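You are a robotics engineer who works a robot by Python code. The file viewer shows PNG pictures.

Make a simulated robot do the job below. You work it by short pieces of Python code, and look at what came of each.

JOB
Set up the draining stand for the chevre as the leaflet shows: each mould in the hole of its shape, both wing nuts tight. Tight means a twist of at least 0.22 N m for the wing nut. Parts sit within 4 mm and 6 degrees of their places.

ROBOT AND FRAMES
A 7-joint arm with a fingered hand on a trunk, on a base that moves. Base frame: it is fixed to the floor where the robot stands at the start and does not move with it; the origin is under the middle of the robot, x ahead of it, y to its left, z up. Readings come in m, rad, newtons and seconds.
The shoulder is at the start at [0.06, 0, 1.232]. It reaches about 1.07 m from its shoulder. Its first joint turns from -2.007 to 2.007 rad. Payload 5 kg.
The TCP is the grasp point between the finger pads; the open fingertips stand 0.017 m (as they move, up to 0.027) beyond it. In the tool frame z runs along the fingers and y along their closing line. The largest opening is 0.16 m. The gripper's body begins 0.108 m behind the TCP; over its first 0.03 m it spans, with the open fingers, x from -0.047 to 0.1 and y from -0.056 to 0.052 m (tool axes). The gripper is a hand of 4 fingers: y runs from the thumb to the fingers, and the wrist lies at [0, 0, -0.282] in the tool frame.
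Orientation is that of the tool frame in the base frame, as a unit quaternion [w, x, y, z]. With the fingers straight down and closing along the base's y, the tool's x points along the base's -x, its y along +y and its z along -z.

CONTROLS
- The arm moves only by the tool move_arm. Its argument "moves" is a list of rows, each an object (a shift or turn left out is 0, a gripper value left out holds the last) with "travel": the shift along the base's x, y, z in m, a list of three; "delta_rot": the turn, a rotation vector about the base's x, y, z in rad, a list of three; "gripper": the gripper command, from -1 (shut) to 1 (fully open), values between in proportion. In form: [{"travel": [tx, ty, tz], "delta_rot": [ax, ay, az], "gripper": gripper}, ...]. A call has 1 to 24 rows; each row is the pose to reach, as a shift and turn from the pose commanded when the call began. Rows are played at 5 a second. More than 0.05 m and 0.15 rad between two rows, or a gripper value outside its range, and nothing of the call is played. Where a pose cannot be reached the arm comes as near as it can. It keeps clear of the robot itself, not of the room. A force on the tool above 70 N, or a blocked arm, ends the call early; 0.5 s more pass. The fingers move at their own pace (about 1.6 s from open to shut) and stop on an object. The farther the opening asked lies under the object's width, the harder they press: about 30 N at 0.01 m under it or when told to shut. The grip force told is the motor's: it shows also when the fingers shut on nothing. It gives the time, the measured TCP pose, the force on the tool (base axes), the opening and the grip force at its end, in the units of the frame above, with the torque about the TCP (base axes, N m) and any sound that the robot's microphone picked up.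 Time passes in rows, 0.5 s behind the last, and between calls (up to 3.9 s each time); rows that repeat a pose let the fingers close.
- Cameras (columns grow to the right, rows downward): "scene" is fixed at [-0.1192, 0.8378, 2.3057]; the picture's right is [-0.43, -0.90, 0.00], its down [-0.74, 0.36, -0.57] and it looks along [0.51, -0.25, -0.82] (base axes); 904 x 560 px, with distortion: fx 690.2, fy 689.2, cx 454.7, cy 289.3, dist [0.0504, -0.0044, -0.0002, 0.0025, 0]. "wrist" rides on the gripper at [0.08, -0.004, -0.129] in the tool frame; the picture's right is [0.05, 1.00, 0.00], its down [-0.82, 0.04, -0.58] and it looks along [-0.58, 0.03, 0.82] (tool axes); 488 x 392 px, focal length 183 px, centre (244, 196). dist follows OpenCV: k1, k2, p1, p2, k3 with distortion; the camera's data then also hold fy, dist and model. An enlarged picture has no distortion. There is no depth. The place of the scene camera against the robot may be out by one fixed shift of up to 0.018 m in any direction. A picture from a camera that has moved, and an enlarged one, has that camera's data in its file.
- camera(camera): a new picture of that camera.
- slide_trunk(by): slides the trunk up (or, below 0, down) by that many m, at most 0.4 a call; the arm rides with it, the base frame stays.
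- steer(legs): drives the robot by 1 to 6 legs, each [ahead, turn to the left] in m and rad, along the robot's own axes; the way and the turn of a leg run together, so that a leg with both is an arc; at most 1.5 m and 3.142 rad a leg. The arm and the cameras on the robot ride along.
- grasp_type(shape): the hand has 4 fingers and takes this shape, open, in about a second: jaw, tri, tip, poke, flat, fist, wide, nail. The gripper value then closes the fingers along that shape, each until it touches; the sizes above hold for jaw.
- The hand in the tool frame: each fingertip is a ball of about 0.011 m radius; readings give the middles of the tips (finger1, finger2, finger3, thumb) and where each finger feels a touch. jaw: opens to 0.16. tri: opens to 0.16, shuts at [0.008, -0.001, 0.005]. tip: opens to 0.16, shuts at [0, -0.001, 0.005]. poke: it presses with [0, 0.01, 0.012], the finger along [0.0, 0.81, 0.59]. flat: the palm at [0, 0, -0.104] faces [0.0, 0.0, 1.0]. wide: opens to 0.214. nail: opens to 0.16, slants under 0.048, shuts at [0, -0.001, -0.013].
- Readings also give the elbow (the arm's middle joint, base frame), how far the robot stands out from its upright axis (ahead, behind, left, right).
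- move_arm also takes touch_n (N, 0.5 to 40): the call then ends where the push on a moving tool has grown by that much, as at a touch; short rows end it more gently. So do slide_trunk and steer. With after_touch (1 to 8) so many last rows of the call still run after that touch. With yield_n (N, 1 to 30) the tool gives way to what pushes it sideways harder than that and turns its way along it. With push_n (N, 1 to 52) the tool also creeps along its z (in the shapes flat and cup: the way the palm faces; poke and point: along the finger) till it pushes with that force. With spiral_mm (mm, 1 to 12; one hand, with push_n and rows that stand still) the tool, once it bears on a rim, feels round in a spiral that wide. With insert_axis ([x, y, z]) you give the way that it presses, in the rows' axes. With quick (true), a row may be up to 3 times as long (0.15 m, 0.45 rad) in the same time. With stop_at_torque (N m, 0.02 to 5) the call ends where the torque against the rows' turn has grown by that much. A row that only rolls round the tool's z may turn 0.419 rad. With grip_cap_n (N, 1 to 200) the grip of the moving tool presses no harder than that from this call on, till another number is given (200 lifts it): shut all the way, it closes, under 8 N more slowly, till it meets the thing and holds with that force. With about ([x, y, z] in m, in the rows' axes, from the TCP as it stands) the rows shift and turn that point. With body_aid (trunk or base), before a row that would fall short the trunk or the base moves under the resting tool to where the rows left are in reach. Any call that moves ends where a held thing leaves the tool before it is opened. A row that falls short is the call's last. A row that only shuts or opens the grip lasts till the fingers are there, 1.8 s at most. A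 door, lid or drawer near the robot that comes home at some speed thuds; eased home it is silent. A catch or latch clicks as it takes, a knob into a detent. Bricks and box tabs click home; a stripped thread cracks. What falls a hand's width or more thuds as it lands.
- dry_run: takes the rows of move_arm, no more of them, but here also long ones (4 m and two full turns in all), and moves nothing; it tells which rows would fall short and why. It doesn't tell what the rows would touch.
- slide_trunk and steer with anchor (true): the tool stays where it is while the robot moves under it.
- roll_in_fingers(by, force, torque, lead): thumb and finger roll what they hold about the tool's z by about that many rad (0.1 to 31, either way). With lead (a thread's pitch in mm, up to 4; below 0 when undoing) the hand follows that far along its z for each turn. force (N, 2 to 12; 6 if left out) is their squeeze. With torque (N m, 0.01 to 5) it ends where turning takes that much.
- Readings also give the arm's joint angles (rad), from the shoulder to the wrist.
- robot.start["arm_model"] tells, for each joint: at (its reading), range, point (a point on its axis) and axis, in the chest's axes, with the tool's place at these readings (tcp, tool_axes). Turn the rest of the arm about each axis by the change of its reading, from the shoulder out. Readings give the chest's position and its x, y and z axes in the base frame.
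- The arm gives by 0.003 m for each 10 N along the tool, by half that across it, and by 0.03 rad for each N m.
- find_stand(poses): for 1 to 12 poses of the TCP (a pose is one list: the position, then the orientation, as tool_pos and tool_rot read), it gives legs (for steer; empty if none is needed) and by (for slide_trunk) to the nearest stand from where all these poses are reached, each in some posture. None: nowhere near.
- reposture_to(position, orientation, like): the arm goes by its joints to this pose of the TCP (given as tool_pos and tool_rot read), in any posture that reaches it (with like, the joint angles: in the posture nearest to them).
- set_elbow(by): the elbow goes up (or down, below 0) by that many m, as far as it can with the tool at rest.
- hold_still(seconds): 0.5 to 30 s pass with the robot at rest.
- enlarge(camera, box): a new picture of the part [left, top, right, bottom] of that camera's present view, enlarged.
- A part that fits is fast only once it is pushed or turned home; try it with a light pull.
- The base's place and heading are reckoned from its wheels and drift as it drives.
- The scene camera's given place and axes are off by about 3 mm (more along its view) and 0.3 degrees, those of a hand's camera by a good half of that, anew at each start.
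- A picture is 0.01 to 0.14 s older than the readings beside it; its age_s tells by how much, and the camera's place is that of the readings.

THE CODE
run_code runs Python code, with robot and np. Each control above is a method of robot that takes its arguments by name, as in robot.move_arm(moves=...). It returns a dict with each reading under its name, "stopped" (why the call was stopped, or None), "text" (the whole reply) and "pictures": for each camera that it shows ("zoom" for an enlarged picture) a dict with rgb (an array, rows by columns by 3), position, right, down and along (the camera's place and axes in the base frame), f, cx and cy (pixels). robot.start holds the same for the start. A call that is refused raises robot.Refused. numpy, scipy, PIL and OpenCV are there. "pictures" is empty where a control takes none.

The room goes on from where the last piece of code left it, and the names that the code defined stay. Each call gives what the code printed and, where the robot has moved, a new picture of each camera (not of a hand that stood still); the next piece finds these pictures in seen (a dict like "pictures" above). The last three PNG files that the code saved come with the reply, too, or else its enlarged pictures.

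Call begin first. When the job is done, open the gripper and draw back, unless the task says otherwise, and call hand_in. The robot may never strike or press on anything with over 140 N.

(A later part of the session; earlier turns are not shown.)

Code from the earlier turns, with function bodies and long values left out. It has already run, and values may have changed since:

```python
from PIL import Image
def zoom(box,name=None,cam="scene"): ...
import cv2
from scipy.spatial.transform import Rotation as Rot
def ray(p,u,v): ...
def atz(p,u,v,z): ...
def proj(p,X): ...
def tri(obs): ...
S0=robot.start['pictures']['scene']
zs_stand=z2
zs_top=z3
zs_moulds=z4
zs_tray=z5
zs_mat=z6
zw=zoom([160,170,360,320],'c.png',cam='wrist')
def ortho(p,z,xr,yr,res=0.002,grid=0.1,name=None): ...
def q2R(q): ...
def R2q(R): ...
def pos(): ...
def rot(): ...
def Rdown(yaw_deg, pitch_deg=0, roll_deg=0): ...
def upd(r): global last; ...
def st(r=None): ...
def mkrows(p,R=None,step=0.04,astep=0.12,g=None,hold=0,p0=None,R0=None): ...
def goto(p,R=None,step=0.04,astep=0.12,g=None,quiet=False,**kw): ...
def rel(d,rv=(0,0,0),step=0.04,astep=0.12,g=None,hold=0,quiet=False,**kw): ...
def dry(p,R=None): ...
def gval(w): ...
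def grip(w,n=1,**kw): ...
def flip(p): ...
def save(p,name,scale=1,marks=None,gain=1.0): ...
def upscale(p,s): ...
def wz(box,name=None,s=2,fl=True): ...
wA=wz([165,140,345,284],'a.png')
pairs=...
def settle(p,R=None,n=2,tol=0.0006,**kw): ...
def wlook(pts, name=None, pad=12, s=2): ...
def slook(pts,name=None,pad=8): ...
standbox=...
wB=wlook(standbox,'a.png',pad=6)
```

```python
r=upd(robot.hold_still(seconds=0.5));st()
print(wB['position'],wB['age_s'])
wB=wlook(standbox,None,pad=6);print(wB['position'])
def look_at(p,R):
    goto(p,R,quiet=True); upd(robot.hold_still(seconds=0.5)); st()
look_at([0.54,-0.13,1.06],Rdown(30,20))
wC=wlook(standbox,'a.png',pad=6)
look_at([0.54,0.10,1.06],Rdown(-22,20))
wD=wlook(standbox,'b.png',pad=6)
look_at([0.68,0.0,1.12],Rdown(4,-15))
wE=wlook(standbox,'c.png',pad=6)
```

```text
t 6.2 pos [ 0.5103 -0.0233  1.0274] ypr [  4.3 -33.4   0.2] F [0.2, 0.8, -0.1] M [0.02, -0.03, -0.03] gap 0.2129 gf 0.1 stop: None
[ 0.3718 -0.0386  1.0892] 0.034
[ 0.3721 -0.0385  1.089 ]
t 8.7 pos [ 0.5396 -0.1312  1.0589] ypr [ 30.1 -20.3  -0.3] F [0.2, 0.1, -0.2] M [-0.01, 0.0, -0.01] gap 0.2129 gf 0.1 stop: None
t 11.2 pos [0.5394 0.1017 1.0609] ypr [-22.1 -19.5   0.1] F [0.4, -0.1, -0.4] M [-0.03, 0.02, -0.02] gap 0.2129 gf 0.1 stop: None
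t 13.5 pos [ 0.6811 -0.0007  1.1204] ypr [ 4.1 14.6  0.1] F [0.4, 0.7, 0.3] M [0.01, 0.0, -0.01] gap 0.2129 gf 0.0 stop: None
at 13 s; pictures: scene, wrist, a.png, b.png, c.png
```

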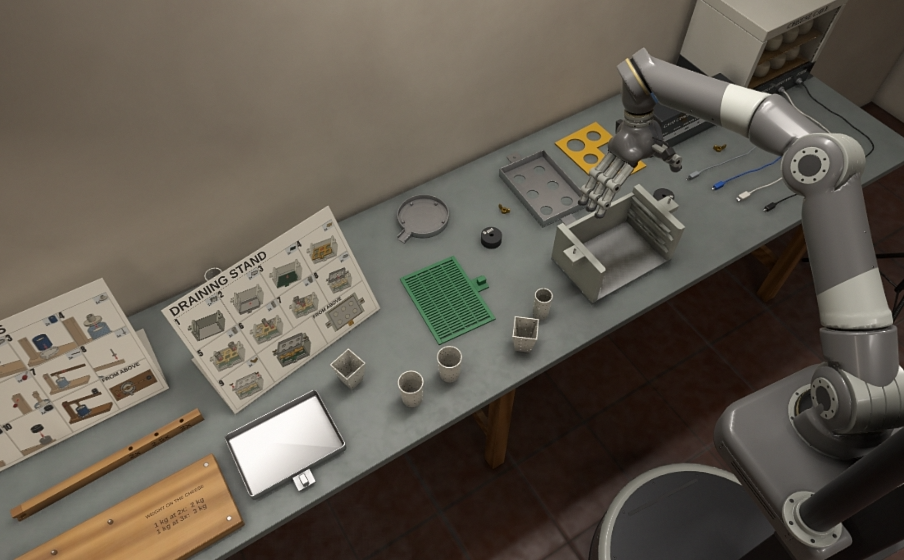

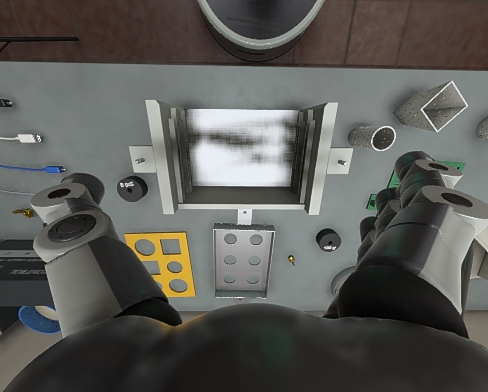

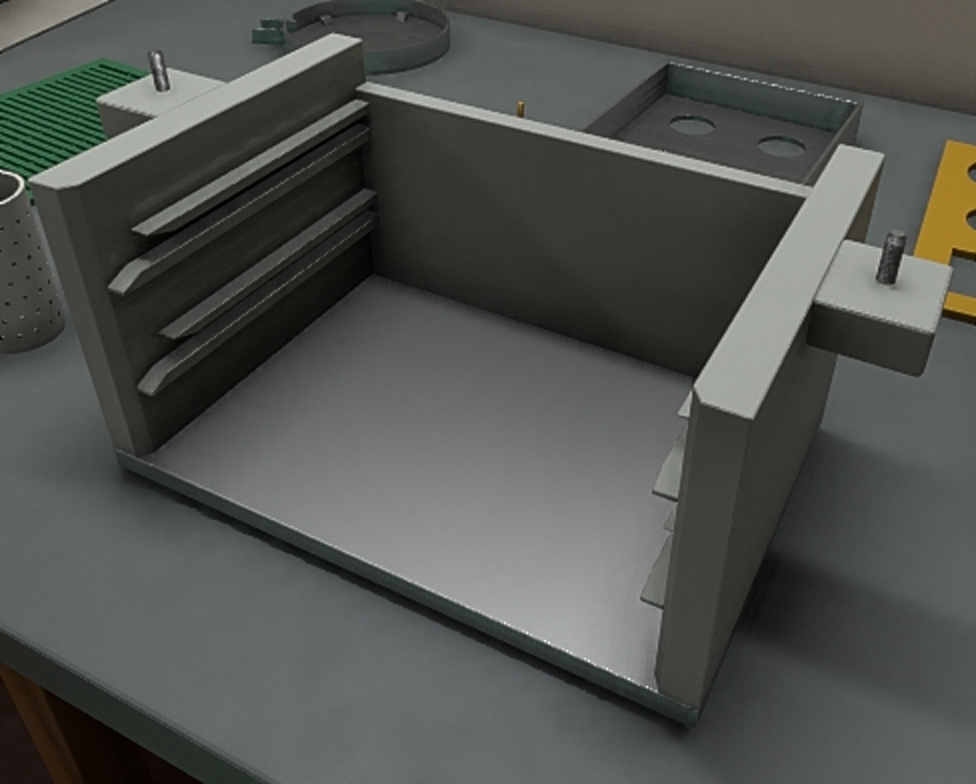

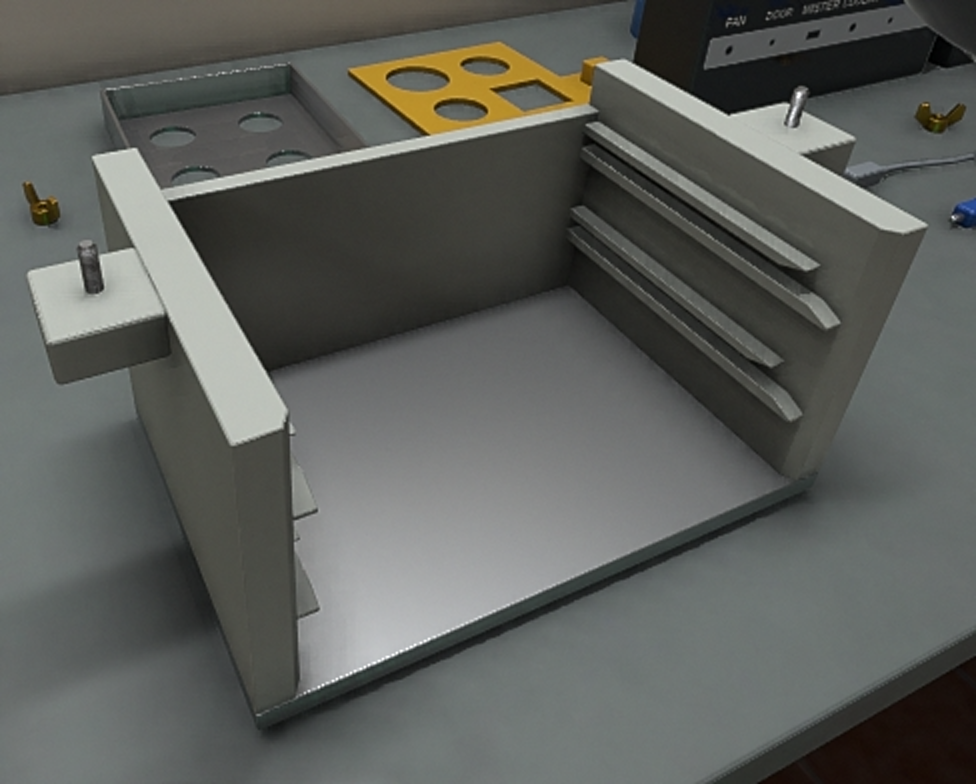

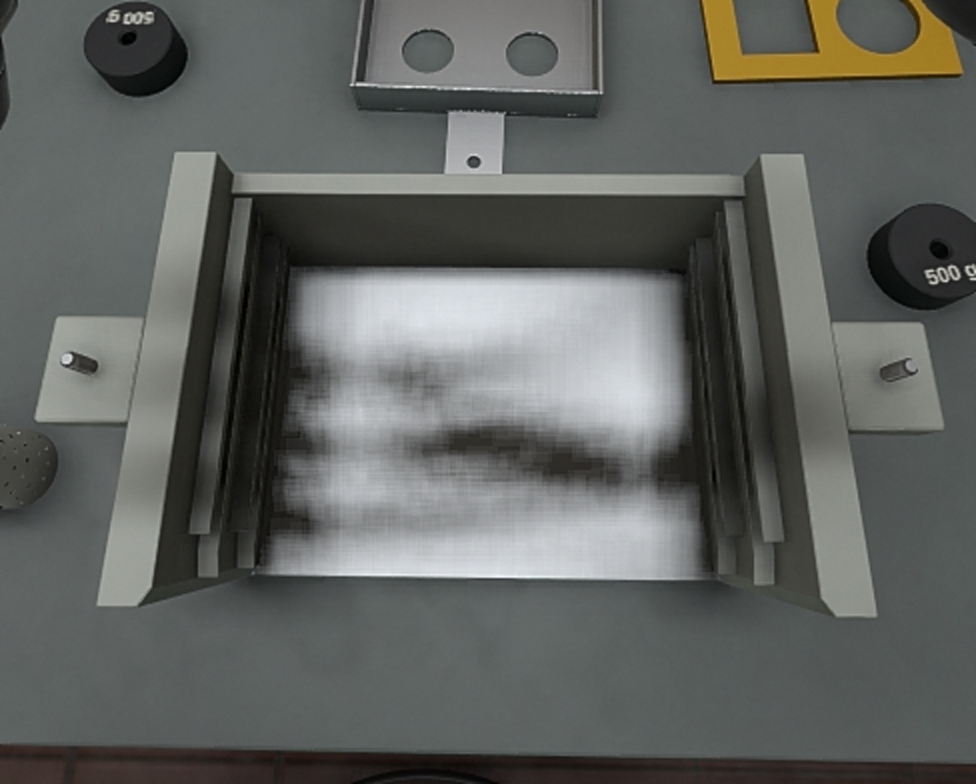

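```python
from scipy.optimize import least_squares
views={'A':wA,'C':wC,'D':wD,'E':wE,'S':zs_stand,'St':zs_top,'W0':zw}
obs={
'Lbo':{'A':(230,181),'C':(332,33),'D':(92,156),'E':(174,152),'S':(204,212)},
'Lbi':{'A':(272,182),'C':(363,41),'D':(137,148),'E':(217,152),'S':(228,200)},
'Lfo':{'A':(122,491),'C':(29,181),'D':(232,446),'E':(97,605),'S':(386,410)},
'Rbi':{'A':(774,200),'C':(840,145),'D':(596,65),'E':(761,154),'S':(520,50)},
'Rbo':{'A':(814,201),'C':(885,154),'D':(624,59),'E':(804,155),'S':(541,38)},
'Rfo':{'A':(866,522),'C':(752,419),'D':(927,228),'E':(877,617),'S':(731,218)},
'Ls':{'A':(123,293),'C':(156,53),'D':(87,245),'E':(67,359),'S':(276,309)},
'Rs':{'A':(896,321),'C':(897,235),'D':(802,90),'E':(911,367),'S':(669,101)},
'Lfoot':{'C':(117,451),'D':(256,716),'A':(219,652)},
'Rfoot':{'C':(697,714),'D':(817,473),'A':(790,677),'S':(676,351)},
'Y1':{'A':(734,49),'C':(946,141),'D':(348,69),'St':(384,150),'W0':(318,302)},
'Y2':{'A':(943,52),'D':(501,42),'St':(567,56),'W0':(234,304)},
'Y3':{'E':(714,80),'St':(607,354),'W0':(325,229)},
'Y4':{'E':(962,73),'St':(793,253),'W0':(228,231)},
'T1':{'A':(450,24),'C':(668,63),'D':(100,89),'St':(135,264)},
'T2':{'A':(654,34),'C':(861,103),'D':(292,64),'St':(334,180)},
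}
def corr(p,x):
    # x: 3 shift (camera axes), 3 rotation (camera axes)
    M=np.stack([p['right'],p['down'],p['along']],1)
    q=dict(p);q['position']=p['position']+M@x[:3]
    M2=M@Rot.from_rotvec(x[3:6]).as_matrix()
    q['right'],q['down'],q['along']=M2.T
    return q
def flipx(x): return np.array(x)*np.array([-1,-1,1,-1,-1,1])
def ba(views,obs,scene_keys,unflipped=()):
    names=list(obs);X0=np.array([tri([(views[k],*uv) for k,uv in obs[n].items()])[0] for n in names])
    wk=[k for k in views if k not in scene_keys]
    def cams(x):
        c={}
        for k in views:
            if k in scene_keys:c[k]=corr(views[k],x[6:12])
            else:
                i=wk.index(k);y=x[:6]+x[12+6*i:18+6*i]
                c[k]=corr(views[k],flipx(y) if k in unflipped else y)
        return c
    n0=12+6*len(wk)
    def res(x):
        c=cams(x);X=x[n0:].reshape(-1,3);r=[]
        for i,n in enumerate(names):
            for k,uv in obs[n].items(): r+=list((proj(c[k],X[i])[0]-uv)/1.0)
        r+=list(x[:3]/0.002)+list(x[3:6]/0.003)+list(x[6:9]/0.012)+list(x[9:12]/0.006)
        for i in range(len(wk)): r+=list(x[12+6*i:15+6*i]/0.0003)+list(x[15+6*i:18+6*i]/0.0008)
        return np.array(r)
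    s=least_squares(res,np.r_[np.zeros(n0),X0.ravel()],loss='soft_l1',x_scale=0.001)
    x=s.x;c=cams(x);X=x[n0:].reshape(-1,3)
    print('wrist',x[:6],'scene',x[6:12])
    for i,k in enumerate(wk):print(k,x[12+6*i:18+6*i])
    for i,n in enumerate(names): print(n,X[i],{k:tuple(np.round(proj(c[k],X[i])[0]-uv,1)) for k,uv in obs[n].items()})
    return x[:6],x[6:12],dict(zip(names,X)),c
np.set_printoptions(legacy='1.25')
xw,xs,LM,cv_=ba(views,obs,('S','St'),('W0',))
save(wB,'a.png')
```

```text
wrist [ 0.0003  0.0008  0.0012  0.002   0.0003 -0.0054] scene [ 0.0048  0.0027  0.0124  0.0005 -0.002   0.0023]
A [ 0.0002  0.0002 -0.0005  0.0004  0.0004 -0.0001]
C [ 0.0001 -0.0002  0.      0.0001  0.0002  0.0002]
D [-0.0004 -0.0001 -0.     -0.0003 -0.0007 -0.0002]
E [ 0.0002  0.0001  0.0008 -0.0001  0.0006  0.0002]
W0 [-0.0001 -0.     -0.      0.     -0.0006 -0.0003]
Lbo [0.7558 0.1368 0.9893] {'A': (0.9, -0.5), 'C': (-0.4, 0.3), 'D': (-0.2, -0.4), 'E': (0.0, 0.4), 'S': (-0.3, 0.5)}
Lbi [0.7583 0.1192 0.9889] {'A': (-0.9, 0.1), 'C': (0.2, -0.3), 'D': (0.5, -0.1), 'E': (0.4, 0.1), 'S': (-0.6, 0.1)}
Lfo [0.589  0.1178 0.9884] {'A': (-0.1, 1.3), 'C': (0.4, 0.0), 'D': (-0.4, -0.5), 'E': (0.2, 0.6), 'S': (-0.4, -0.3)}
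Rbi [ 0.7833 -0.1028  0.9889] {'A': (0.6, -0.3), 'C': (-0.2, 0.2), 'D': (-0.4, -0.1), 'E': (-0.1, 0.5), 'S': (-0.2, -0.3)}
Rbo [ 0.7851 -0.1198  0.9894] {'A': (-0.1, -0.5), 'C': (0.1, 0.2), 'D': (0.2, 0.1), 'E': (-0.4, -0.3), 'S': (0.7, 0.4)}
Rfo [ 0.6179 -0.1385  0.9888] {'A': (0.8, 0.7), 'C': (-0.1, 0.1), 'D': (-0.2, -1.7), 'E': (-0.7, -0.2), 'S': (0.2, 0.4)}
Ls [0.6659 0.1439 1.0054] {'A': (-0.6, 0.5), 'C': (-0.1, -0.8), 'D': (-0.4, 0.3), 'E': (1.0, -0.6), 'S': (1.4, -0.0)}
Rs [ 0.6983 -0.1469  1.006 ] {'A': (0.2, 1.2), 'C': (0.2, -0.5), 'D': (0.1, -0.1), 'E': (-0.4, -0.2), 'S': (-0.1, 0.0)}
Lfoot [0.5897 0.1178 0.8605] {'C': (-0.1, 0.1), 'D': (0.3, 0.4), 'A': (-0.1, -1.1)}
Rfoot [ 0.6177 -0.1385  0.8617] {'C': (-0.1, -0.3), 'D': (-0.2, 1.2), 'A': (0.3, 0.1), 'S': (0.3, -1.1)}
Y1 [ 1.1228 -0.0886  0.8553] {'A': (-1.3, -0.1), 'C': (0.7, -0.1), 'D': (0.1, 0.4), 'St': (0.3, -0.4), 'W0': (0.6, -1.4)}
Y2 [ 1.1471 -0.245   0.8544] {'A': (0.8, -0.2), 'D': (-0.6, 0.4), 'St': (0.1, 0.1), 'W0': (0.9, -0.0)}
Y3 [ 0.9055 -0.121   0.8551] {'E': (1.4, -0.3), 'St': (-0.4, 0.6), 'W0': (1.2, 0.0)}
Y4 [ 0.9304 -0.2776  0.8518] {'E': (0.4, 0.7), 'St': (-0.7, 0.1), 'W0': (-0.4, 1.9)}
T1 [1.0838 0.1178 0.8774] {'A': (-1.3, -0.8), 'C': (0.1, -0.0), 'D': (1.1, 1.3), 'St': (-0.0, -0.2)}
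T2 [ 1.0924 -0.0306  0.8791] {'A': (0.5, -0.1), 'C': (-0.4, 1.1), 'D': (-0.9, -0.9), 'St': (0.3, -0.1)}
at 13 s; pictures: a.png
```

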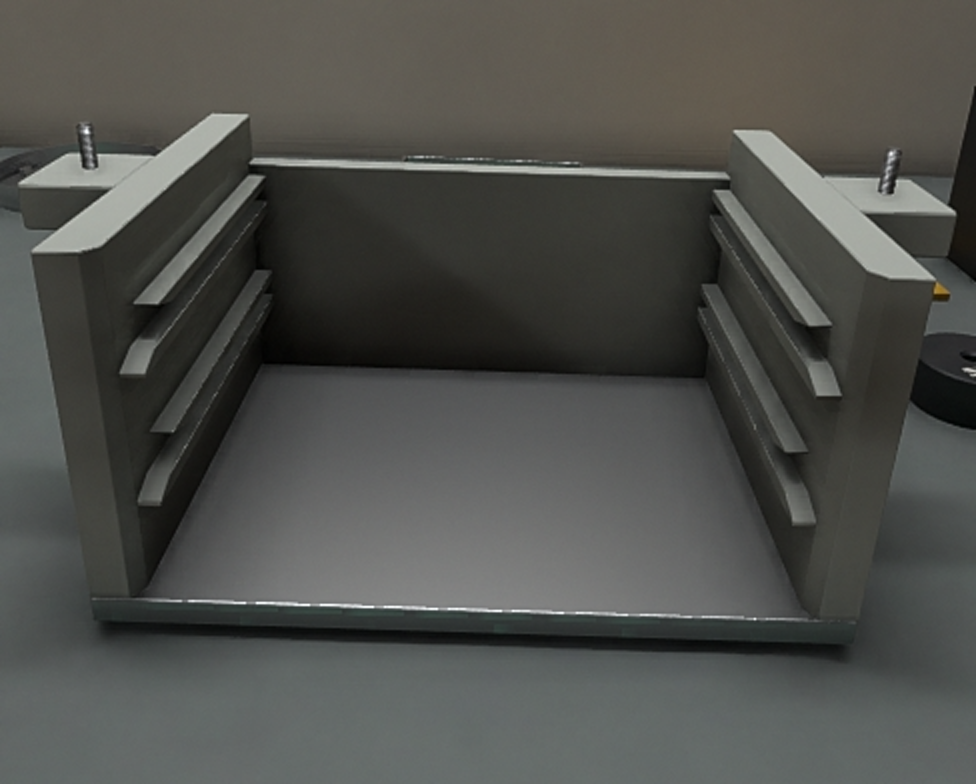

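```python
views['B']=wB
for n,uv in {'Lbo':(212,114),'Lbi':(249,115),'Lfo':(32,252),'Rbi':(732,130),'Rbo':(770,131),'Rfo':(935,281),'Ls':(85,124),'Rs':(894,150),'Lfoot':(92,597),'Rfoot':(858,622)}.items(): obs[n]['B']=uv
rails={
'LU2f':{'B':(157,305),'C':(149,235),'E':(210,534),'A':(226,487)},
'LU2b':{'B':(264,176),'C':(368,104),'E':(252,198),'A':(296,243)},
'LU1tip':{'B':(142,376),'C':(123,294),'E':(217,577),'A':(228,545)},
'LU1r':{'B':(154,341),'C':(146,267)},
'LU1b':{'B':(266,202),'C':(370,128)},
'LL2f':{'B':(172,433),'C':(174,338),'A':(255,551)},
'LL2b':{'B':(271,270),'C':(376,193),'A':(314,317)},
'LL1tip':{'B':(159,505),'C':(152,394),'A':(255,605),'E':(253,568)},
'LL1r':{'B':(168,474),'C':(172,369)},
'LL1b':{'B':(272,295),'C':(378,214)},
'RU2f':{'B':(810,325),'D':(804,270),'E':(765,541),'A':(774,510),'S':(661,239)},
'RU2b':{'B':(713,190),'D':(585,125),'E':(724,200),'A':(747,259)},
'RU1tip':{'B':(816,396),'D':(826,329),'E':(756,584),'A':(769,568),'S':(675,274)},
'RU1r':{'B':(806,361),'D':(800,298)},
'RU1b':{'B':(710,216),'D':(582,149)},
'RL2f':{'B':(787,452),'D':(768,367),'S':(641,289)},
'RL2b':{'B':(701,284),'D':(571,208),'A':(730,332)},
'RL1tip':{'B':(794,525),'D':(789,420),'A':(749,626),'S':(654,323)},
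'RL1r':{'B':(784,494),'D':(766,391)},
'RL1b':{'B':(697,309),'D':(568,229)},
'LearF':{'B':(18,186),'C':(96,100),'D':(46,343),'E':(35,420)},
'LearB':{'B':(63,154),'D':(27,271),'E':(55,316)},
'RearF':{'B':(955,212),'C':(934,333),'D':(856,138),'E':(944,430),'S':(706,131)},
'RearB':{'B':(907,179),'C':(952,267),'E':(923,323)},
'LBW':{'B':(250,164),'C':(358,90),'E':(232,193),'A':(279,233)},
'RBW':{'B':(729,179),'D':(598,111),'E':(744,196),'A':(765,250)},
'Lfl':{'B':(263,364),'C':(375,274),'A':(319,384)},
'Rfl':{'B':(704,377),'D':(569,286),'A':(728,398)},
}
obs.update(rails)
import io,contextlib
with contextlib.redirect_stdout(io.StringIO()) as f: xw,xs,LM,cv_=ba(views,obs,('S','St'),('W0',))
print('\n'.join(f.getvalue().split('\n')[:7]))
c=(LM['Lbo']+LM['Rbo']+LM['Lfo']+LM['Rfo'])/4
d=(LM['Lbo']-LM['Rbo'])+(LM['Lfo']-LM['Rfo'])+(LM['Ls']-LM['Rs'])+(LM['Lfoot']-LM['Rfoot'])
syaw=np.degrees(np.arctan2(-d[0],d[1]));sc=np.array([c[0],c[1],0]);print(sc,syaw)
def Rz(a): return Rot.from_euler('z',a,degrees=True)
def toS(X): return Rz(-syaw).apply(np.array(X)-sc)
def frS(X): return Rz(syaw).apply(np.array(X,float))+sc
for n in LM: print(n,toS(LM[n]),np.round(max(np.linalg.norm(proj(cv_[k],LM[n])[0]-uv) for k,uv in obs[n].items()),1))
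```

```text
wrist [ 0.0003  0.0001  0.0004  0.0013  0.0002 -0.0045] scene [ 0.004   0.0004  0.009  -0.0005 -0.0019  0.0033]
A [ 0.0003  0.0001 -0.0005  0.0006  0.0006 -0.0002]
C [ 0.0001 -0.0002  0.0001  0.0004  0.0005  0.0001]
D [-0.0003 -0.0002  0.     -0.0001 -0.0007 -0.    ]
E [ 0.0002  0.0001  0.0007 -0.0002  0.0009  0.0004]
W0 [-0.0001 -0.     -0.      0.     -0.0005 -0.0003]
B [-0.0002  0.0001 -0.0001 -0.0006 -0.0006 -0.0001]
[ 0.687  -0.0011  0.    ] 6.326121739779325
Lbo [0.0839 0.1294 0.9901] 1.0
Lbi [0.0842 0.1117 0.9898] 1.4
Lfo [-0.0842  0.1289  0.9894] 1.5
Rbi [ 0.0844 -0.1119  0.9898] 0.6
Rbo [ 0.0843 -0.1291  0.9901] 0.7
Rfo [-0.084  -0.1292  0.9895] 1.8
Ls [-0.0048  0.1464  1.0064] 1.7
Rs [-0.0049 -0.1465  1.0067] 1.7
Lfoot [-0.0837  0.129   0.8617] 4.4
Rfoot [-0.0843 -0.1291  0.863 ] 2.6
Y1 [ 0.4237 -0.1354  0.8558] 1.5
Y2 [ 0.4305 -0.2936  0.8549] 0.8
Y3 [ 0.2039 -0.1434  0.8558] 1.3
Y4 [ 0.211  -0.3019  0.8526] 1.9
T1 [0.4081 0.0742 0.8779] 1.9
T2 [ 0.4    -0.0744  0.8796] 1.2
LU2f [-0.0624  0.1038  0.9633] 1.1
LU2b [0.0746 0.1041 0.9635] 1.2
LU1tip [-0.0785  0.1043  0.9467] 1.0
LU1r [-0.066   0.1046  0.9519] 1.5
LU1b [0.0732 0.1037 0.9515] 0.1
LL2f [-0.062   0.1043  0.9152] 0.8
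LL2b [0.0732 0.1036 0.9167] 0.7
LL1tip [-0.0784  0.1044  0.8983] 1.1
LL1r [-0.0653  0.1058  0.901 ] 1.0
LL1b [0.0737 0.104  0.9036] 0.4
RU2f [-0.062  -0.1045  0.9633] 1.6
RU2b [ 0.0753 -0.1038  0.9634] 0.5
RU1tip [-0.0782 -0.1044  0.947 ] 1.3
RU1r [-0.0636 -0.1049  0.9511] 0.1
RU1b [ 0.0741 -0.1037  0.951 ] 0.5
RL2f [-0.0606 -0.1051  0.914 ] 0.7
RL2b [ 0.0743 -0.1035  0.9164] 0.4
RL1tip [-0.0778 -0.105   0.898 ] 1.3
RL1r [-0.0643 -0.1053  0.9001] 5.6
RL1b [ 0.0734 -0.1031  0.9037] 0.9
LearF [-0.024   0.1641  0.9888] 1.3
LearB [0.0142 0.1643 0.9897] 3.3
RearF [-0.0241 -0.1637  0.9897] 2.2
RearB [ 0.0147 -0.1634  0.9898] 0.9
LBW [0.075  0.1105 0.969 ] 1.2
RBW [ 0.0749 -0.1106  0.9694] 0.7
Lfl [0.0748 0.111  0.8644] 0.9
Rfl [ 0.0733 -0.1105  0.8658] 1.9
at 13 s; pictures: none, as the robot has not moved
```

```python
def cS(p): return corr(p,xs)
def cW(p): return corr(p,xw)
S0c=cS(S0)
print('leg1',atz(S0c,495,466,0),atz(S0c,487,460,0),atz(S0c,504,459,0))
print('leg2',atz(S0c,768,301,0),atz(S0c,758,293,0),atz(S0c,777,294,0))
for uv in [(230,560),(450,420),(600,335),(800,225)]: print('edge',atz(S0c,*uv,0.851))
ortho(S0c,0.0,(-0.4,1.2),(-1.2,1.2),res=0.002,name='a.png');
look_at([0.45,0.25,1.15],Rdown(10,-10))
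p=flip(robot.camera(camera='wrist')['pictures']['wrist']);save(p,'b.png',2,gain=1.6)
```

```text
leg1 [0.5885 0.3474 0.    ] [0.6192 0.3622 0.    ] [0.597  0.3079 0.    ]
leg2 [ 0.7215 -0.9336  0.    ] [ 0.7685 -0.9241  0.    ] [ 0.7326 -0.987   0.    ]
edge [0.3887 1.0907 0.851 ]
edge [0.4654 0.5683 0.851 ]
edge [0.5072 0.1453 0.851 ]
edge [ 0.5676 -0.5161  0.851 ]
t 16.3 pos [0.4515 0.2494 1.1488] ypr [ 9.8 10.2  0.2] F [-0.9, 0.1, -0.1] M [0.03, 0.01, 0.02] gap 0.2129 gf 0.0 stop: None
at 16 s; pictures: scene, wrist, a.png, b.png
```

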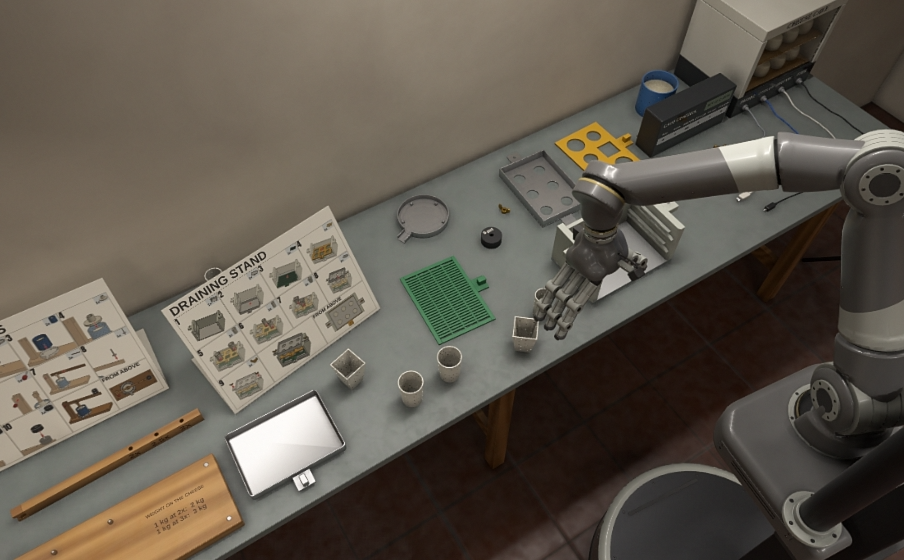

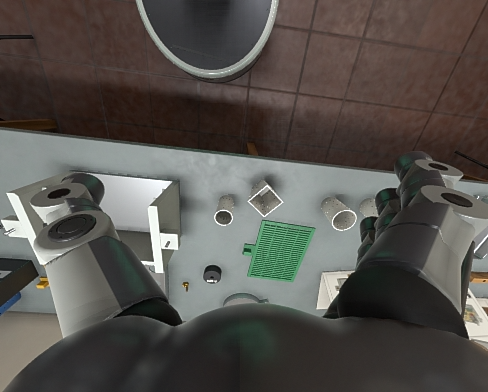

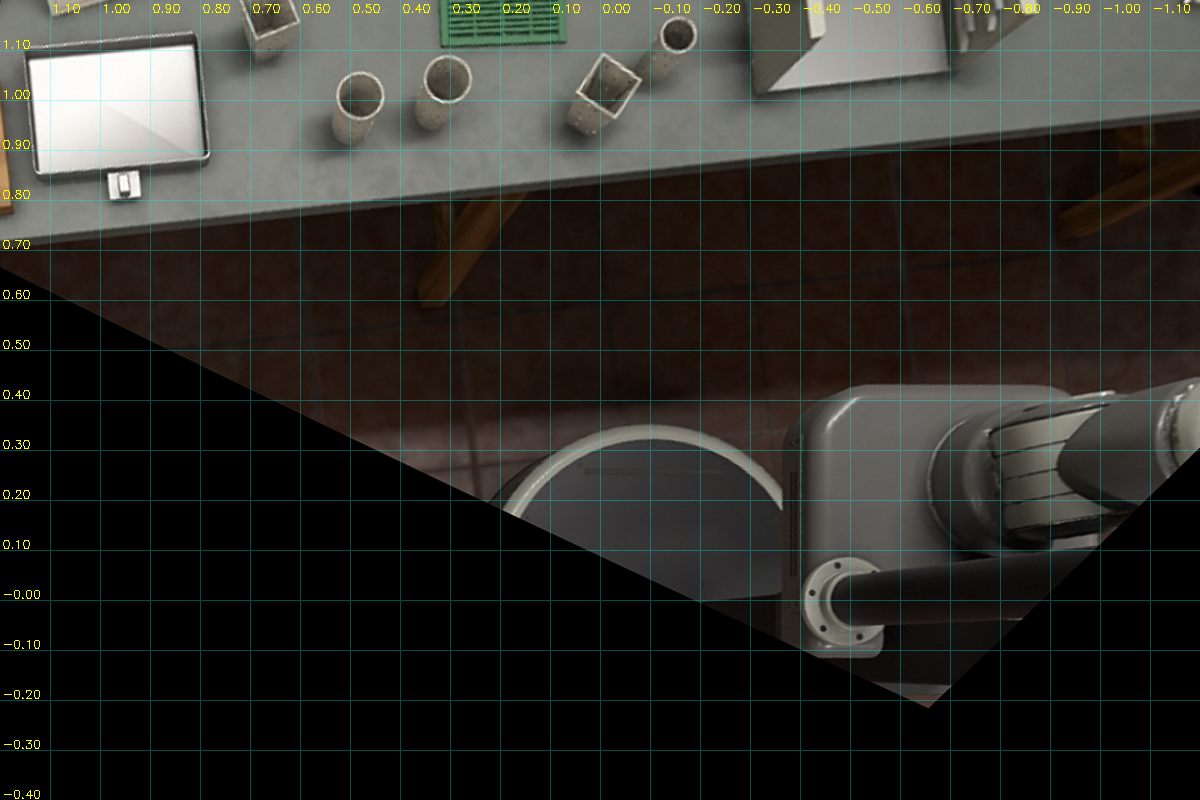

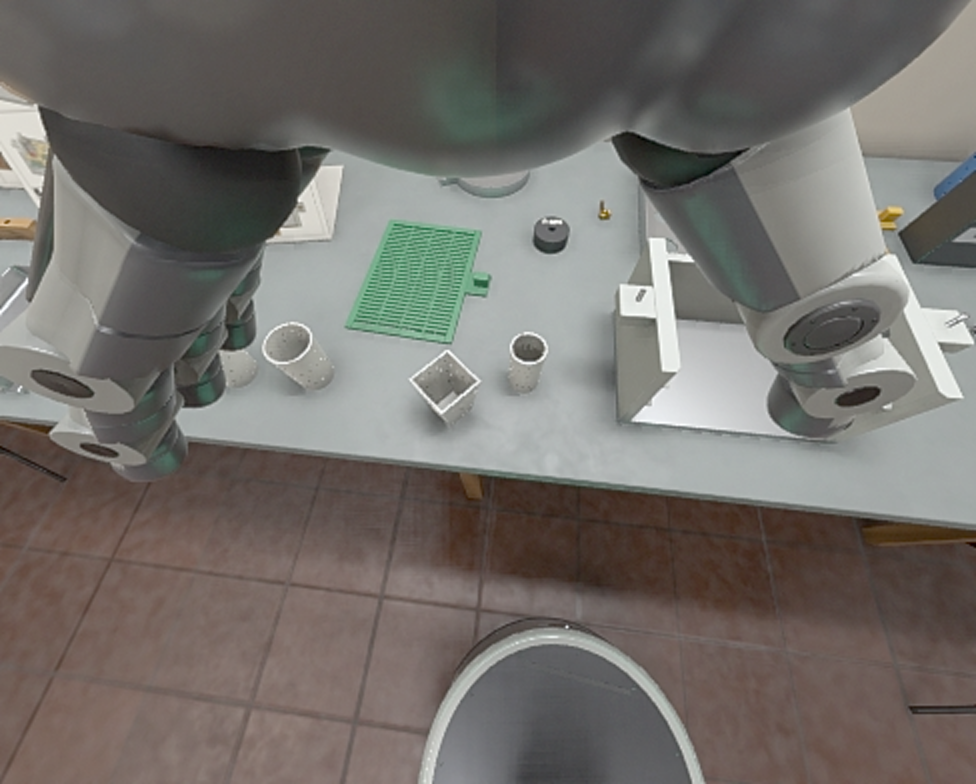

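```python
wF=wlook([[0.88,0.52,0.85],[0.88,0.33,0.85],[0.53,0.55,0.85],[0.53,0.2,0.85]],'a.png',pad=6)
dry([0.40,0.62,1.08],Rdown(50,10))
look_at([0.40,0.62,1.08],Rdown(50,10))
wG=wlook([[0.67,1.03,0.85],[0.46,1.03,0.85],[0.45,0.8,0.85],[0.8,0.6,0.85],[0.68,0.7,0.94]],'b.png',pad=6)
look_at([0.55,0.40,1.08],Rdown(10,0))
wH=wlook([[0.88,0.52,0.85],[0.88,0.33,0.85],[0.55,0.5,0.85],[0.55,0.25,0.85]],'c.png',pad=6)
```

```text
every row is in reach
fingertips at the last pose, as now bent (base frame): [[0.289, 0.671, 1.087], [0.308, 0.693, 1.092], [0.327, 0.716, 1.097], [0.489, 0.541, 1.098]]
t 19.2 pos [0.4023 0.6193 1.0841] ypr [ 49.9 -10.2  -0.1] F [-0.2, -0.7, -0.3] M [-0.01, 0.0, -0.02] gap 0.2129 gf 0.0 stop: None
t 21.5 pos [0.5482 0.3982 1.0778] ypr [10.4  0.2 -0.1] F [-0.7, -0.1, -0.2] M [-0.04, 0.01, -0.06] gap 0.2129 gf 0.1 stop: None
at 21 s; pictures: scene, wrist, a.png, b.png, c.png
```

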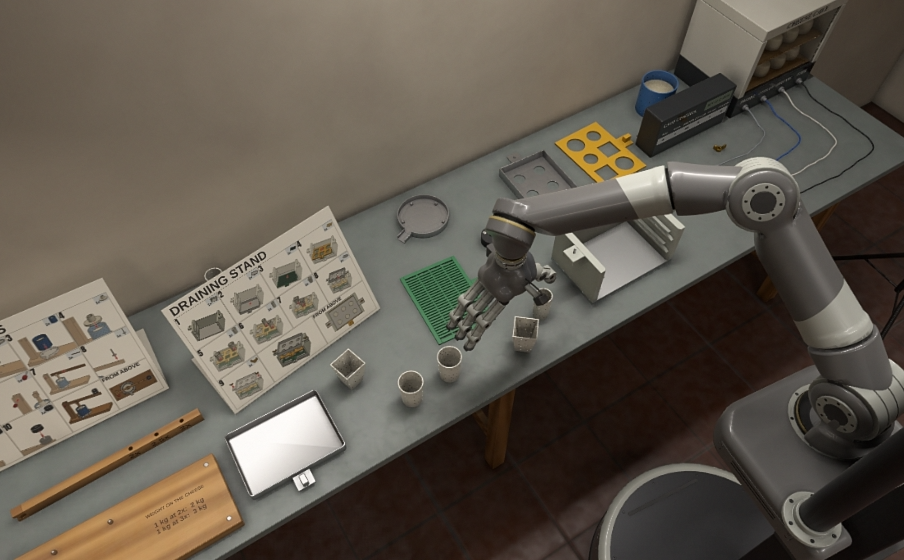

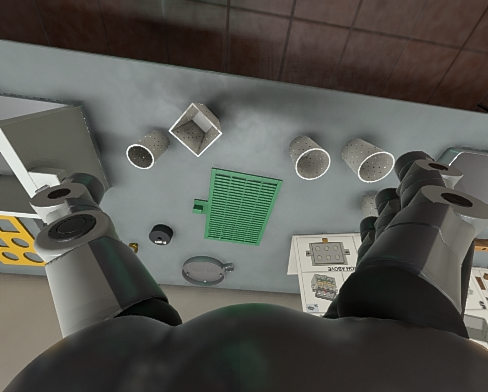

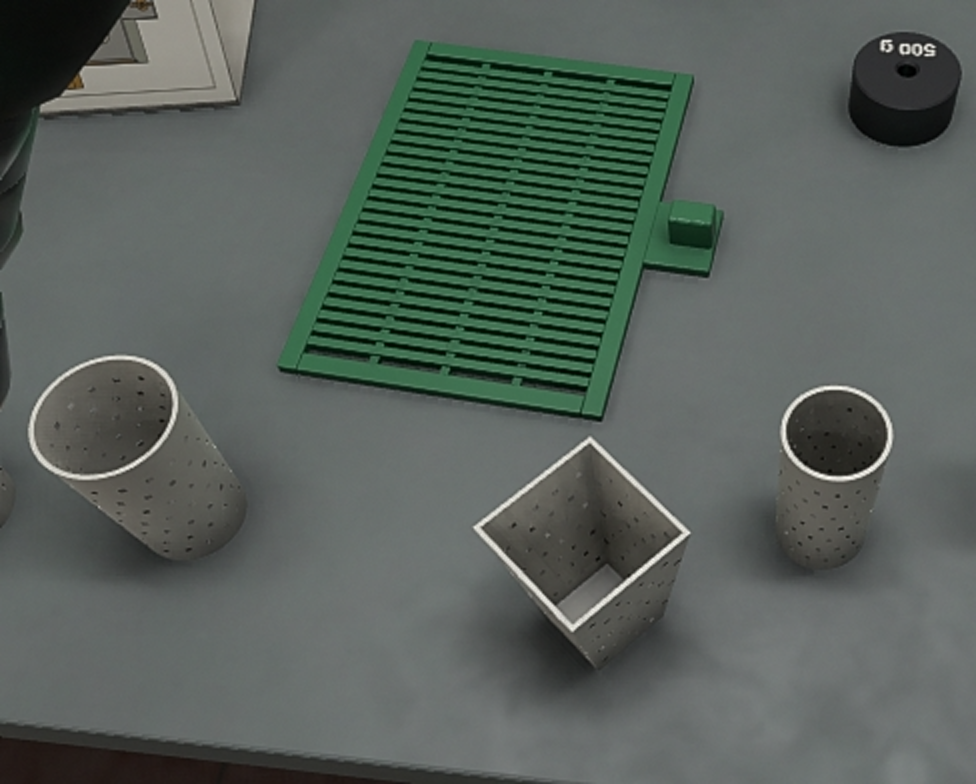

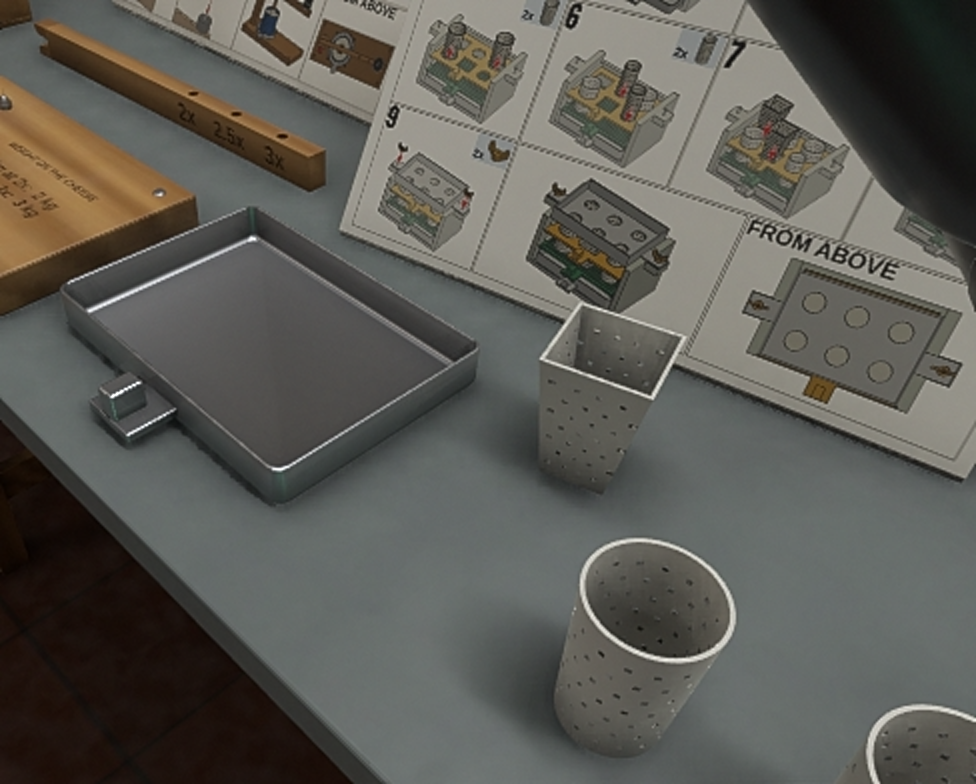

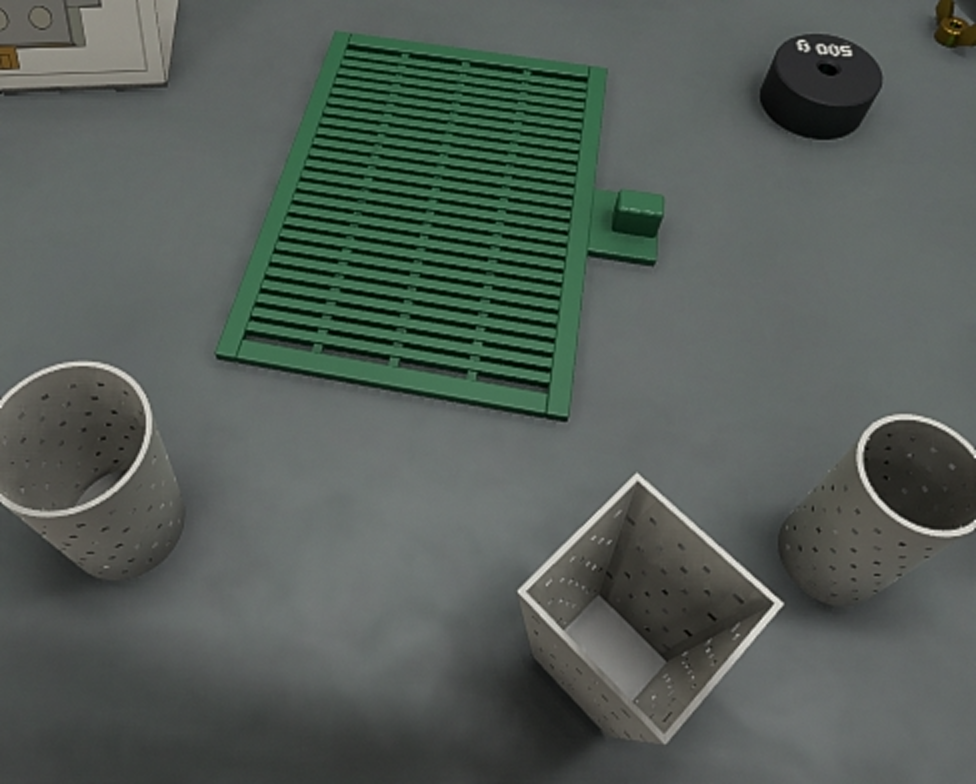

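```python
views.update({'F':wF,'G':wG,'H':wH,'Sm':zs_mat,'So':zs_moulds,'Sy':zs_tray})
obs.update({
'M1':{'F':(414,41),'H':(335,32),'Sm':(168,198)},
'M2':{'F':(694,74),'H':(607,68),'Sm':(445,79)},
'M3':{'F':(604,415),'H':(569,415),'Sm':(660,402)},
'M4':{'F':(278,367),'H':(215,354),'Sm':(370,535)},
'Q1a':{'F':(591,436),'H':(637,473),'So':(706,178)},
'Q1b':{'F':(690,533),'H':(784,604),'So':(792,188)},
'Q1c':{'F':(573,632),'H':(666,744),'So':(785,262)},
'Q1d':{'F':(473,527),'H':(518,592),'So':(696,251)},
'Q2a':{'G':(686,336),'So':(102,295)},
'Q2b':{'G':(654,399),'So':(163,348)},
'Q2c':{'G':(539,359),'So':(97,407)},
'Q2d':{'G':(582,303),'So':(37,353)},
'LfL':{'G':(340,231),'Sy':(207,152)},
'LfR':{'G':(966,477),'F':(238,101),'H':(165,84),'So':(218,151)},
'Scr':{'G':(160,192),'Sy':(76,379)},
'Th':{'G':(122,382),'Sy':(512,445)},
'Mh':{'F':(692,212),'H':(640,201),'Sm':(588,195)},
})
SK=('S','St','Sm','So','Sy')
with contextlib.redirect_stdout(io.StringIO()) as f: xw,xs,LM,cv_=ba(views,obs,SK,('W0',))
L=f.getvalue().split('\n');print('\n'.join(L[:10]+L[10:26]+L[-18:]))
c=(LM['Lbo']+LM['Rbo']+LM['Lfo']+LM['Rfo'])/4
d=(LM['Lbo']-LM['Rbo'])+(LM['Lfo']-LM['Rfo'])+(LM['Ls']-LM['Rs'])+(LM['Lfoot']-LM['Rfoot'])
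syaw=np.degrees(np.arctan2(-d[0],d[1]));sc=np.array([c[0],c[1],0]);print(sc,syaw)
S0c=cS(S0)
for a,b in [('M1','M2'),('M2','M3'),('M3','M4'),('M4','M1'),('Q1a','Q1b'),('Q1b','Q1c'),('Q1c','Q1d'),('Q1d','Q1a'),('Q2a','Q2b'),('Q2b','Q2c'),('Q2c','Q2d'),('Q2d','Q2a'),('Y1','Y2'),('Y2','Y4'),('Y4','Y3'),('Y3','Y1')]:
    d=LM[b]-LM[a];print(a,b,round(np.linalg.norm(d),4),round(np.degrees(np.arctan2(d[1],d[0])),2))
```

```text
wrist [-0.0002 -0.     -0.0006  0.0023  0.0002 -0.0027] scene [ 0.0029  0.0019  0.0054  0.0004 -0.002   0.0041]
A [ 0.0003  0.0003 -0.0008  0.0003  0.0005 -0.0004]
C [ 0.0001 -0.0002  0.0002  0.0005  0.0007 -0.0002]
D [-0.0004 -0.0002 -0.     -0.0004 -0.0007  0.    ]
E [ 0.0002  0.0001  0.0006 -0.0002  0.0007 -0.    ]
W0 [-0.0001  0.      0.     -0.0002 -0.0004 -0.0003]
B [-0.0002  0.0001 -0.0001 -0.0006 -0.0005 -0.0001]
F [-0.     -0.0004 -0.      0.0014 -0.0003 -0.0001]
G [-0.0002  0.0002  0.0001 -0.0005 -0.001   0.0006]
H [ 0.0003 -0.0001 -0.0001  0.0005  0.0026  0.0005]
Lbo [0.7564 0.1375 0.9909] {'A': (0.8, -0.3), 'C': (-0.1, 0.4), 'D': (-0.2, -0.3), 'E': (0.3, 0.4), 'S': (-0.3, 0.1), 'B': (-0.9, -0.2)}
Lbi [0.7587 0.1199 0.9905] {'A': (-1.4, 0.2), 'C': (0.0, -0.5), 'D': (0.2, -0.2), 'E': (0.2, 0.3), 'S': (-0.5, -0.3), 'B': (0.6, 0.4)}
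Lfo [0.589  0.1187 0.99  ] {'A': (-0.2, 1.6), 'C': (0.8, -0.0), 'D': (-0.5, -1.4), 'E': (0.6, 1.0), 'S': (-0.4, -1.0), 'B': (-0.5, 0.4)}
Rbi [ 0.7834 -0.1028  0.9902] {'A': (0.3, -0.2), 'C': (-0.3, -0.1), 'D': (-0.5, -0.4), 'E': (-0.0, 0.6), 'S': (-0.2, -0.4), 'B': (0.5, 0.5)}
Rbo [ 0.7852 -0.12    0.9905] {'A': (-0.2, -0.2), 'C': (0.1, 0.2), 'D': (0.1, -0.1), 'E': (-0.2, -0.3), 'S': (0.7, 0.3), 'B': (-0.1, 0.0)}
Rfo [ 0.6175 -0.1385  0.9897] {'A': (0.8, 1.4), 'C': (-0.1, 0.7), 'D': (-0.2, -1.9), 'E': (-0.3, -0.3), 'S': (0.1, 0.4), 'B': (-0.4, -0.8)}
Ls [0.6661 0.1447 1.0071] {'A': (-0.9, 0.7), 'C': (0.1, -0.8), 'D': (-0.5, -0.2), 'E': (1.2, -0.3), 'S': (1.6, -0.6), 'B': (-0.2, 0.8)}
Rs [ 0.6982 -0.1471  1.007 ] {'A': (0.2, 1.8), 'C': (0.3, -0.0), 'D': (0.1, -0.2), 'E': (-0.1, -0.2), 'S': (-0.1, 0.1), 'B': (-0.6, -0.5)}
Lfoot [0.5895 0.1189 0.8621] {'C': (-0.1, -0.6), 'D': (0.4, -0.3), 'A': (-0.6, -1.1), 'B': (0.1, 4.1)}
Rfoot [ 0.6172 -0.1383  0.8629] {'C': (0.3, -1.1), 'D': (0.6, 0.2), 'A': (0.5, 0.1), 'S': (0.4, -1.6), 'B': (-1.7, 1.9)}
Y1 [ 1.1241 -0.089   0.8561] {'A': (-1.6, -0.1), 'C': (0.8, -0.4), 'D': (0.1, 0.7), 'St': (0.3, -0.4), 'W0': (0.4, -1.9)}
Y2 [ 1.1483 -0.2459  0.8552] {'A': (0.7, -0.4), 'D': (-0.6, 0.4), 'St': (0.1, 0.1), 'W0': (0.7, -0.3)}
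Y3 [ 0.9055 -0.1207  0.8568] {'E': (1.0, -0.3), 'St': (-0.3, 0.5), 'W0': (1.4, -0.3)}
Y4 [ 0.9301 -0.2778  0.8533] {'E': (0.3, 0.5), 'St': (-0.6, 0.1), 'W0': (-0.4, 1.6)}
T1 [1.0854 0.1182 0.8786] {'A': (-1.6, -0.7), 'C': (0.2, -0.1), 'D': (1.2, 1.8), 'St': (0.0, -0.2)}
T2 [ 1.0937 -0.0308  0.8801] {'A': (0.2, -0.1), 'C': (-0.2, 0.9), 'D': (-0.9, -0.6), 'St': (0.3, -0.1)}
M1 [0.8724 0.5188 0.8554] {'F': (0.5, 0.1), 'H': (-0.6, -0.4), 'Sm': (0.1, 0.1)}
M2 [0.8792 0.3612 0.8556] {'F': (-0.1, 0.3), 'H': (-0.0, -0.1), 'Sm': (0.0, -0.2)}
M3 [0.6591 0.3525 0.8536] {'F': (-0.3, 0.2), 'H': (0.3, 0.8), 'Sm': (-0.7, -1.1)}
M4 [0.6519 0.51   0.8545] {'F': (-0.1, -0.2), 'H': (0.2, -0.3), 'Sm': (0.2, 0.6)}
Q1a [0.6028 0.3344 0.93  ] {'F': (-0.2, 0.3), 'H': (0.3, -0.1), 'So': (-0.4, -0.1)}
Q1b [0.5711 0.2884 0.9306] {'F': (0.2, -0.7), 'H': (-0.0, 0.4), 'So': (-0.2, 0.4)}
Q1c [0.5254 0.3194 0.9296] {'F': (0.2, -0.7), 'H': (-0.1, 0.3), 'So': (-0.0, 0.3)}
Q1d [0.5563 0.3656 0.9307] {'F': (0.0, 0.2), 'H': (-0.3, -0.5), 'So': (1.6, 0.3)}
Q2a [0.6922 0.7174 0.9303] {'G': (0.0, -0.0), 'So': (-0.0, 0.1)}
Q2b [0.6413 0.6964 0.9296] {'G': (-0.5, 0.1), 'So': (0.2, -1.0)}
Q2c [0.6198 0.7483 0.9299] {'G': (0.4, -0.1), 'So': (-0.0, 0.5)}
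Q2d [0.6719 0.7681 0.9296] {'G': (-0.4, 0.1), 'So': (0.1, -0.5)}
LfL [0.689  0.9988 0.8558] {'G': (1.3, -0.5), 'Sy': (0.1, 0.8)}
LfR [0.8094 0.5977 0.855 ] {'G': (-1.6, 2.0), 'F': (-0.8, 0.0), 'H': (0.6, -1.6), 'So': (0.5, -1.2)}
Scr [0.589  1.0829 0.8814] {'G': (0.3, -0.2), 'Sy': (0.1, 0.2)}
Th [0.4697 0.9085 0.8806] {'G': (-0.4, 0.4), 'Sy': (-0.2, -0.4)}
Mh [0.7691 0.3359 0.8735] {'F': (0.0, -1.1), 'H': (1.4, 0.2), 'Sm': (-0.6, 2.9)}

[ 0.687  -0.0006  0.    ] 6.282591778942218
M1 M2 0.1577 -87.55
M2 M3 0.2202 -177.75
M3 M4 0.1577 92.63
M4 M1 0.2207 2.27
Q1a Q1b 0.0559 -124.65
Q1b Q1c 0.0552 145.84
Q1c Q1d 0.0556 56.31
Q1d Q1a 0.0561 -33.86
Q2a Q2b 0.0551 -157.58
Q2b Q2c 0.0561 112.49
Q2c Q2d 0.0557 20.89
Q2d Q2a 0.0546 -68.15
Y1 Y2 0.1587 -81.25
Y2 Y4 0.2205 -171.68
Y4 Y3 0.159 98.89
Y3 Y1 0.2209 8.26
at 21 s; pictures: none, as the robot has not moved
```

```python
look_at([0.50,0.30,1.12],Rdown(-60,0))
ims=[]
for shp in ['jaw','tri','tip','nail']:
    upd(robot.grasp_type(shape=shp))
    for w in [0.10,0.07,0.05,0.035,0.02,0.01]:
        r=upd(robot.move_arm(moves=[{'gripper':gval(w)}]))
        print(shp,w,r['finger_gap'],np.array(r['fingertips']).round(4).tolist())
        if w==0.02:
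            p=slook([pos()+[0,0,-0.03],pos()+[0,0,0.2]],pad=25); ims.append(p['rgb'][:,200:704])
Image.fromarray(np.vstack([np.hstack(ims[:2]),np.hstack(ims[2:])])).save('a.png')
```

```text
t 24.6 pos [0.4981 0.3036 1.1221] ypr [-60.3  -0.    0.2] F [0.5, 0.5, -0.7] M [-0.02, -0.04, -0.01] gap 0.2129 gf 0.1 stop: None
jaw 0.1 0.0973 [[0.0299, 0.0582, 0.0056], [-0.0002, 0.0579, 0.0058], [-0.0301, 0.0579, 0.0063], [-0.0005, -0.0609, 0.0049]]
jaw 0.07 0.0685 [[0.0303, 0.0457, 0.0057], [-0.0001, 0.0451, 0.0052], [-0.0296, 0.0447, 0.0058], [0.0, -0.0464, 0.0039]]
jaw 0.05 0.0492 [[0.0299, 0.0346, 0.0065], [0.0007, 0.0348, 0.006], [-0.0305, 0.0346, 0.006], [-0.0002, -0.036, 0.0034]]
jaw 0.035 0.0346 [[0.0302, 0.0283, 0.0057], [0.0004, 0.0282, 0.0066], [-0.03, 0.0285, 0.0061], [0.0003, -0.0269, 0.003]]
jaw 0.02 0.0198 [[0.0302, 0.0203, 0.0056], [0.0006, 0.0198, 0.0057], [-0.0298, 0.0217, 0.0062], [-0.0001, -0.022, 0.0035]]
jaw 0.01 0.0104 [[0.03, 0.0154, 0.0054], [-0.0005, 0.0148, 0.0064], [-0.0303, 0.015, 0.0057], [0.0, -0.0152, 0.003]]
tri 0.1 0.0997 [[0.0296, 0.0603, 0.0077], [-0.0003, 0.0591, 0.0073], [-0.0297, 0.1224, -0.0128], [-0.0005, -0.0633, 0.0043]]
tri 0.07 0.07 [[0.0297, 0.046, 0.0057], [-0.0005, 0.0457, 0.0056], [-0.0304, 0.1248, -0.0149], [-0.0007, -0.0468, 0.0037]]
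tri 0.05 0.0502 [[0.0299, 0.0344, 0.0057], [0.0007, 0.0349, 0.0056], [-0.0297, 0.1211, -0.0123], [-0.0004, -0.0367, 0.0036]]
tri 0.035 0.0344 [[0.0302, 0.027, 0.006], [-0.0002, 0.0271, 0.0068], [-0.0296, 0.1223, -0.0126], [0.0005, -0.0286, 0.004]]
tri 0.02 0.02 [[0.0299, 0.0186, 0.0056], [0.0009, 0.0198, 0.0061], [-0.0297, 0.1235, -0.0136], [0.0, -0.0219, 0.0047]]
tri 0.01 0.0104 [[0.0309, 0.0146, 0.006], [-0.0001, 0.0148, 0.0057], [-0.0302, 0.1241, -0.0145], [0.0005, -0.017, 0.0039]]
tip 0.1 0.0986 [[0.0307, 0.1189, -0.0098], [-0.0003, 0.06, 0.0073], [-0.0299, 0.1234, -0.0129], [0.0002, -0.0635, 0.0045]]
tip 0.07 0.0678 [[0.0302, 0.1223, -0.0119], [0.0, 0.0434, 0.0061], [-0.0308, 0.1224, -0.0138], [0.0003, -0.0475, 0.0041]]
tip 0.05 0.0464 [[0.0302, 0.1223, -0.0119], [0.0002, 0.033, 0.0067], [-0.0303, 0.1203, -0.0108], [0.0005, -0.0358, 0.0045]]
tip 0.035 0.0348 [[0.0299, 0.1192, -0.01], [0.0, 0.027, 0.0058], [-0.0302, 0.1233, -0.0136], [-0.0002, -0.0298, 0.0043]]
tip 0.02 0.0197 [[0.0292, 0.122, -0.0133], [0.0006, 0.0183, 0.0059], [-0.0294, 0.1213, -0.0107], [0.0002, -0.0216, 0.0037]]
tip 0.01 0.0101 [[0.0301, 0.121, -0.0106], [0.0005, 0.0151, 0.0062], [-0.0298, 0.1242, -0.0145], [0.0, -0.0175, 0.0039]]
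nail 0.1 0.1004 [[0.0295, 0.1249, -0.0152], [-0.0005, 0.0598, 0.0062], [-0.0309, 0.1252, -0.0154], [-0.0001, -0.0635, 0.0035]]
nail 0.07 0.071 [[0.0295, 0.1249, -0.0152], [-0.0005, 0.0445, 0.0054], [-0.0297, 0.1233, -0.0134], [-0.0003, -0.0481, 0.0034]]
nail 0.05 0.0494 [[0.03, 0.1229, -0.0131], [0.0003, 0.0355, -0.011], [-0.0301, 0.1223, -0.0119], [0.0003, -0.0367, -0.0129]]
nail 0.035 0.0345 [[0.0294, 0.1187, -0.0096], [-0.0005, 0.0263, -0.013], [-0.0303, 0.1227, -0.0133], [0.0002, -0.0294, -0.0144]]
nail 0.02 0.0194 [[0.0298, 0.1236, -0.0136], [0.0002, 0.0201, -0.0119], [-0.0303, 0.1234, -0.0137], [-0.0003, -0.0229, -0.0141]]
nail 0.01 0.0086 [[0.03, 0.1235, -0.0146], [0.0003, 0.0149, -0.0121], [-0.0298, 0.1223, -0.0129], [0.0005, -0.0174, -0.0141]]
at 61 s; pictures: scene, wrist, a.png
```

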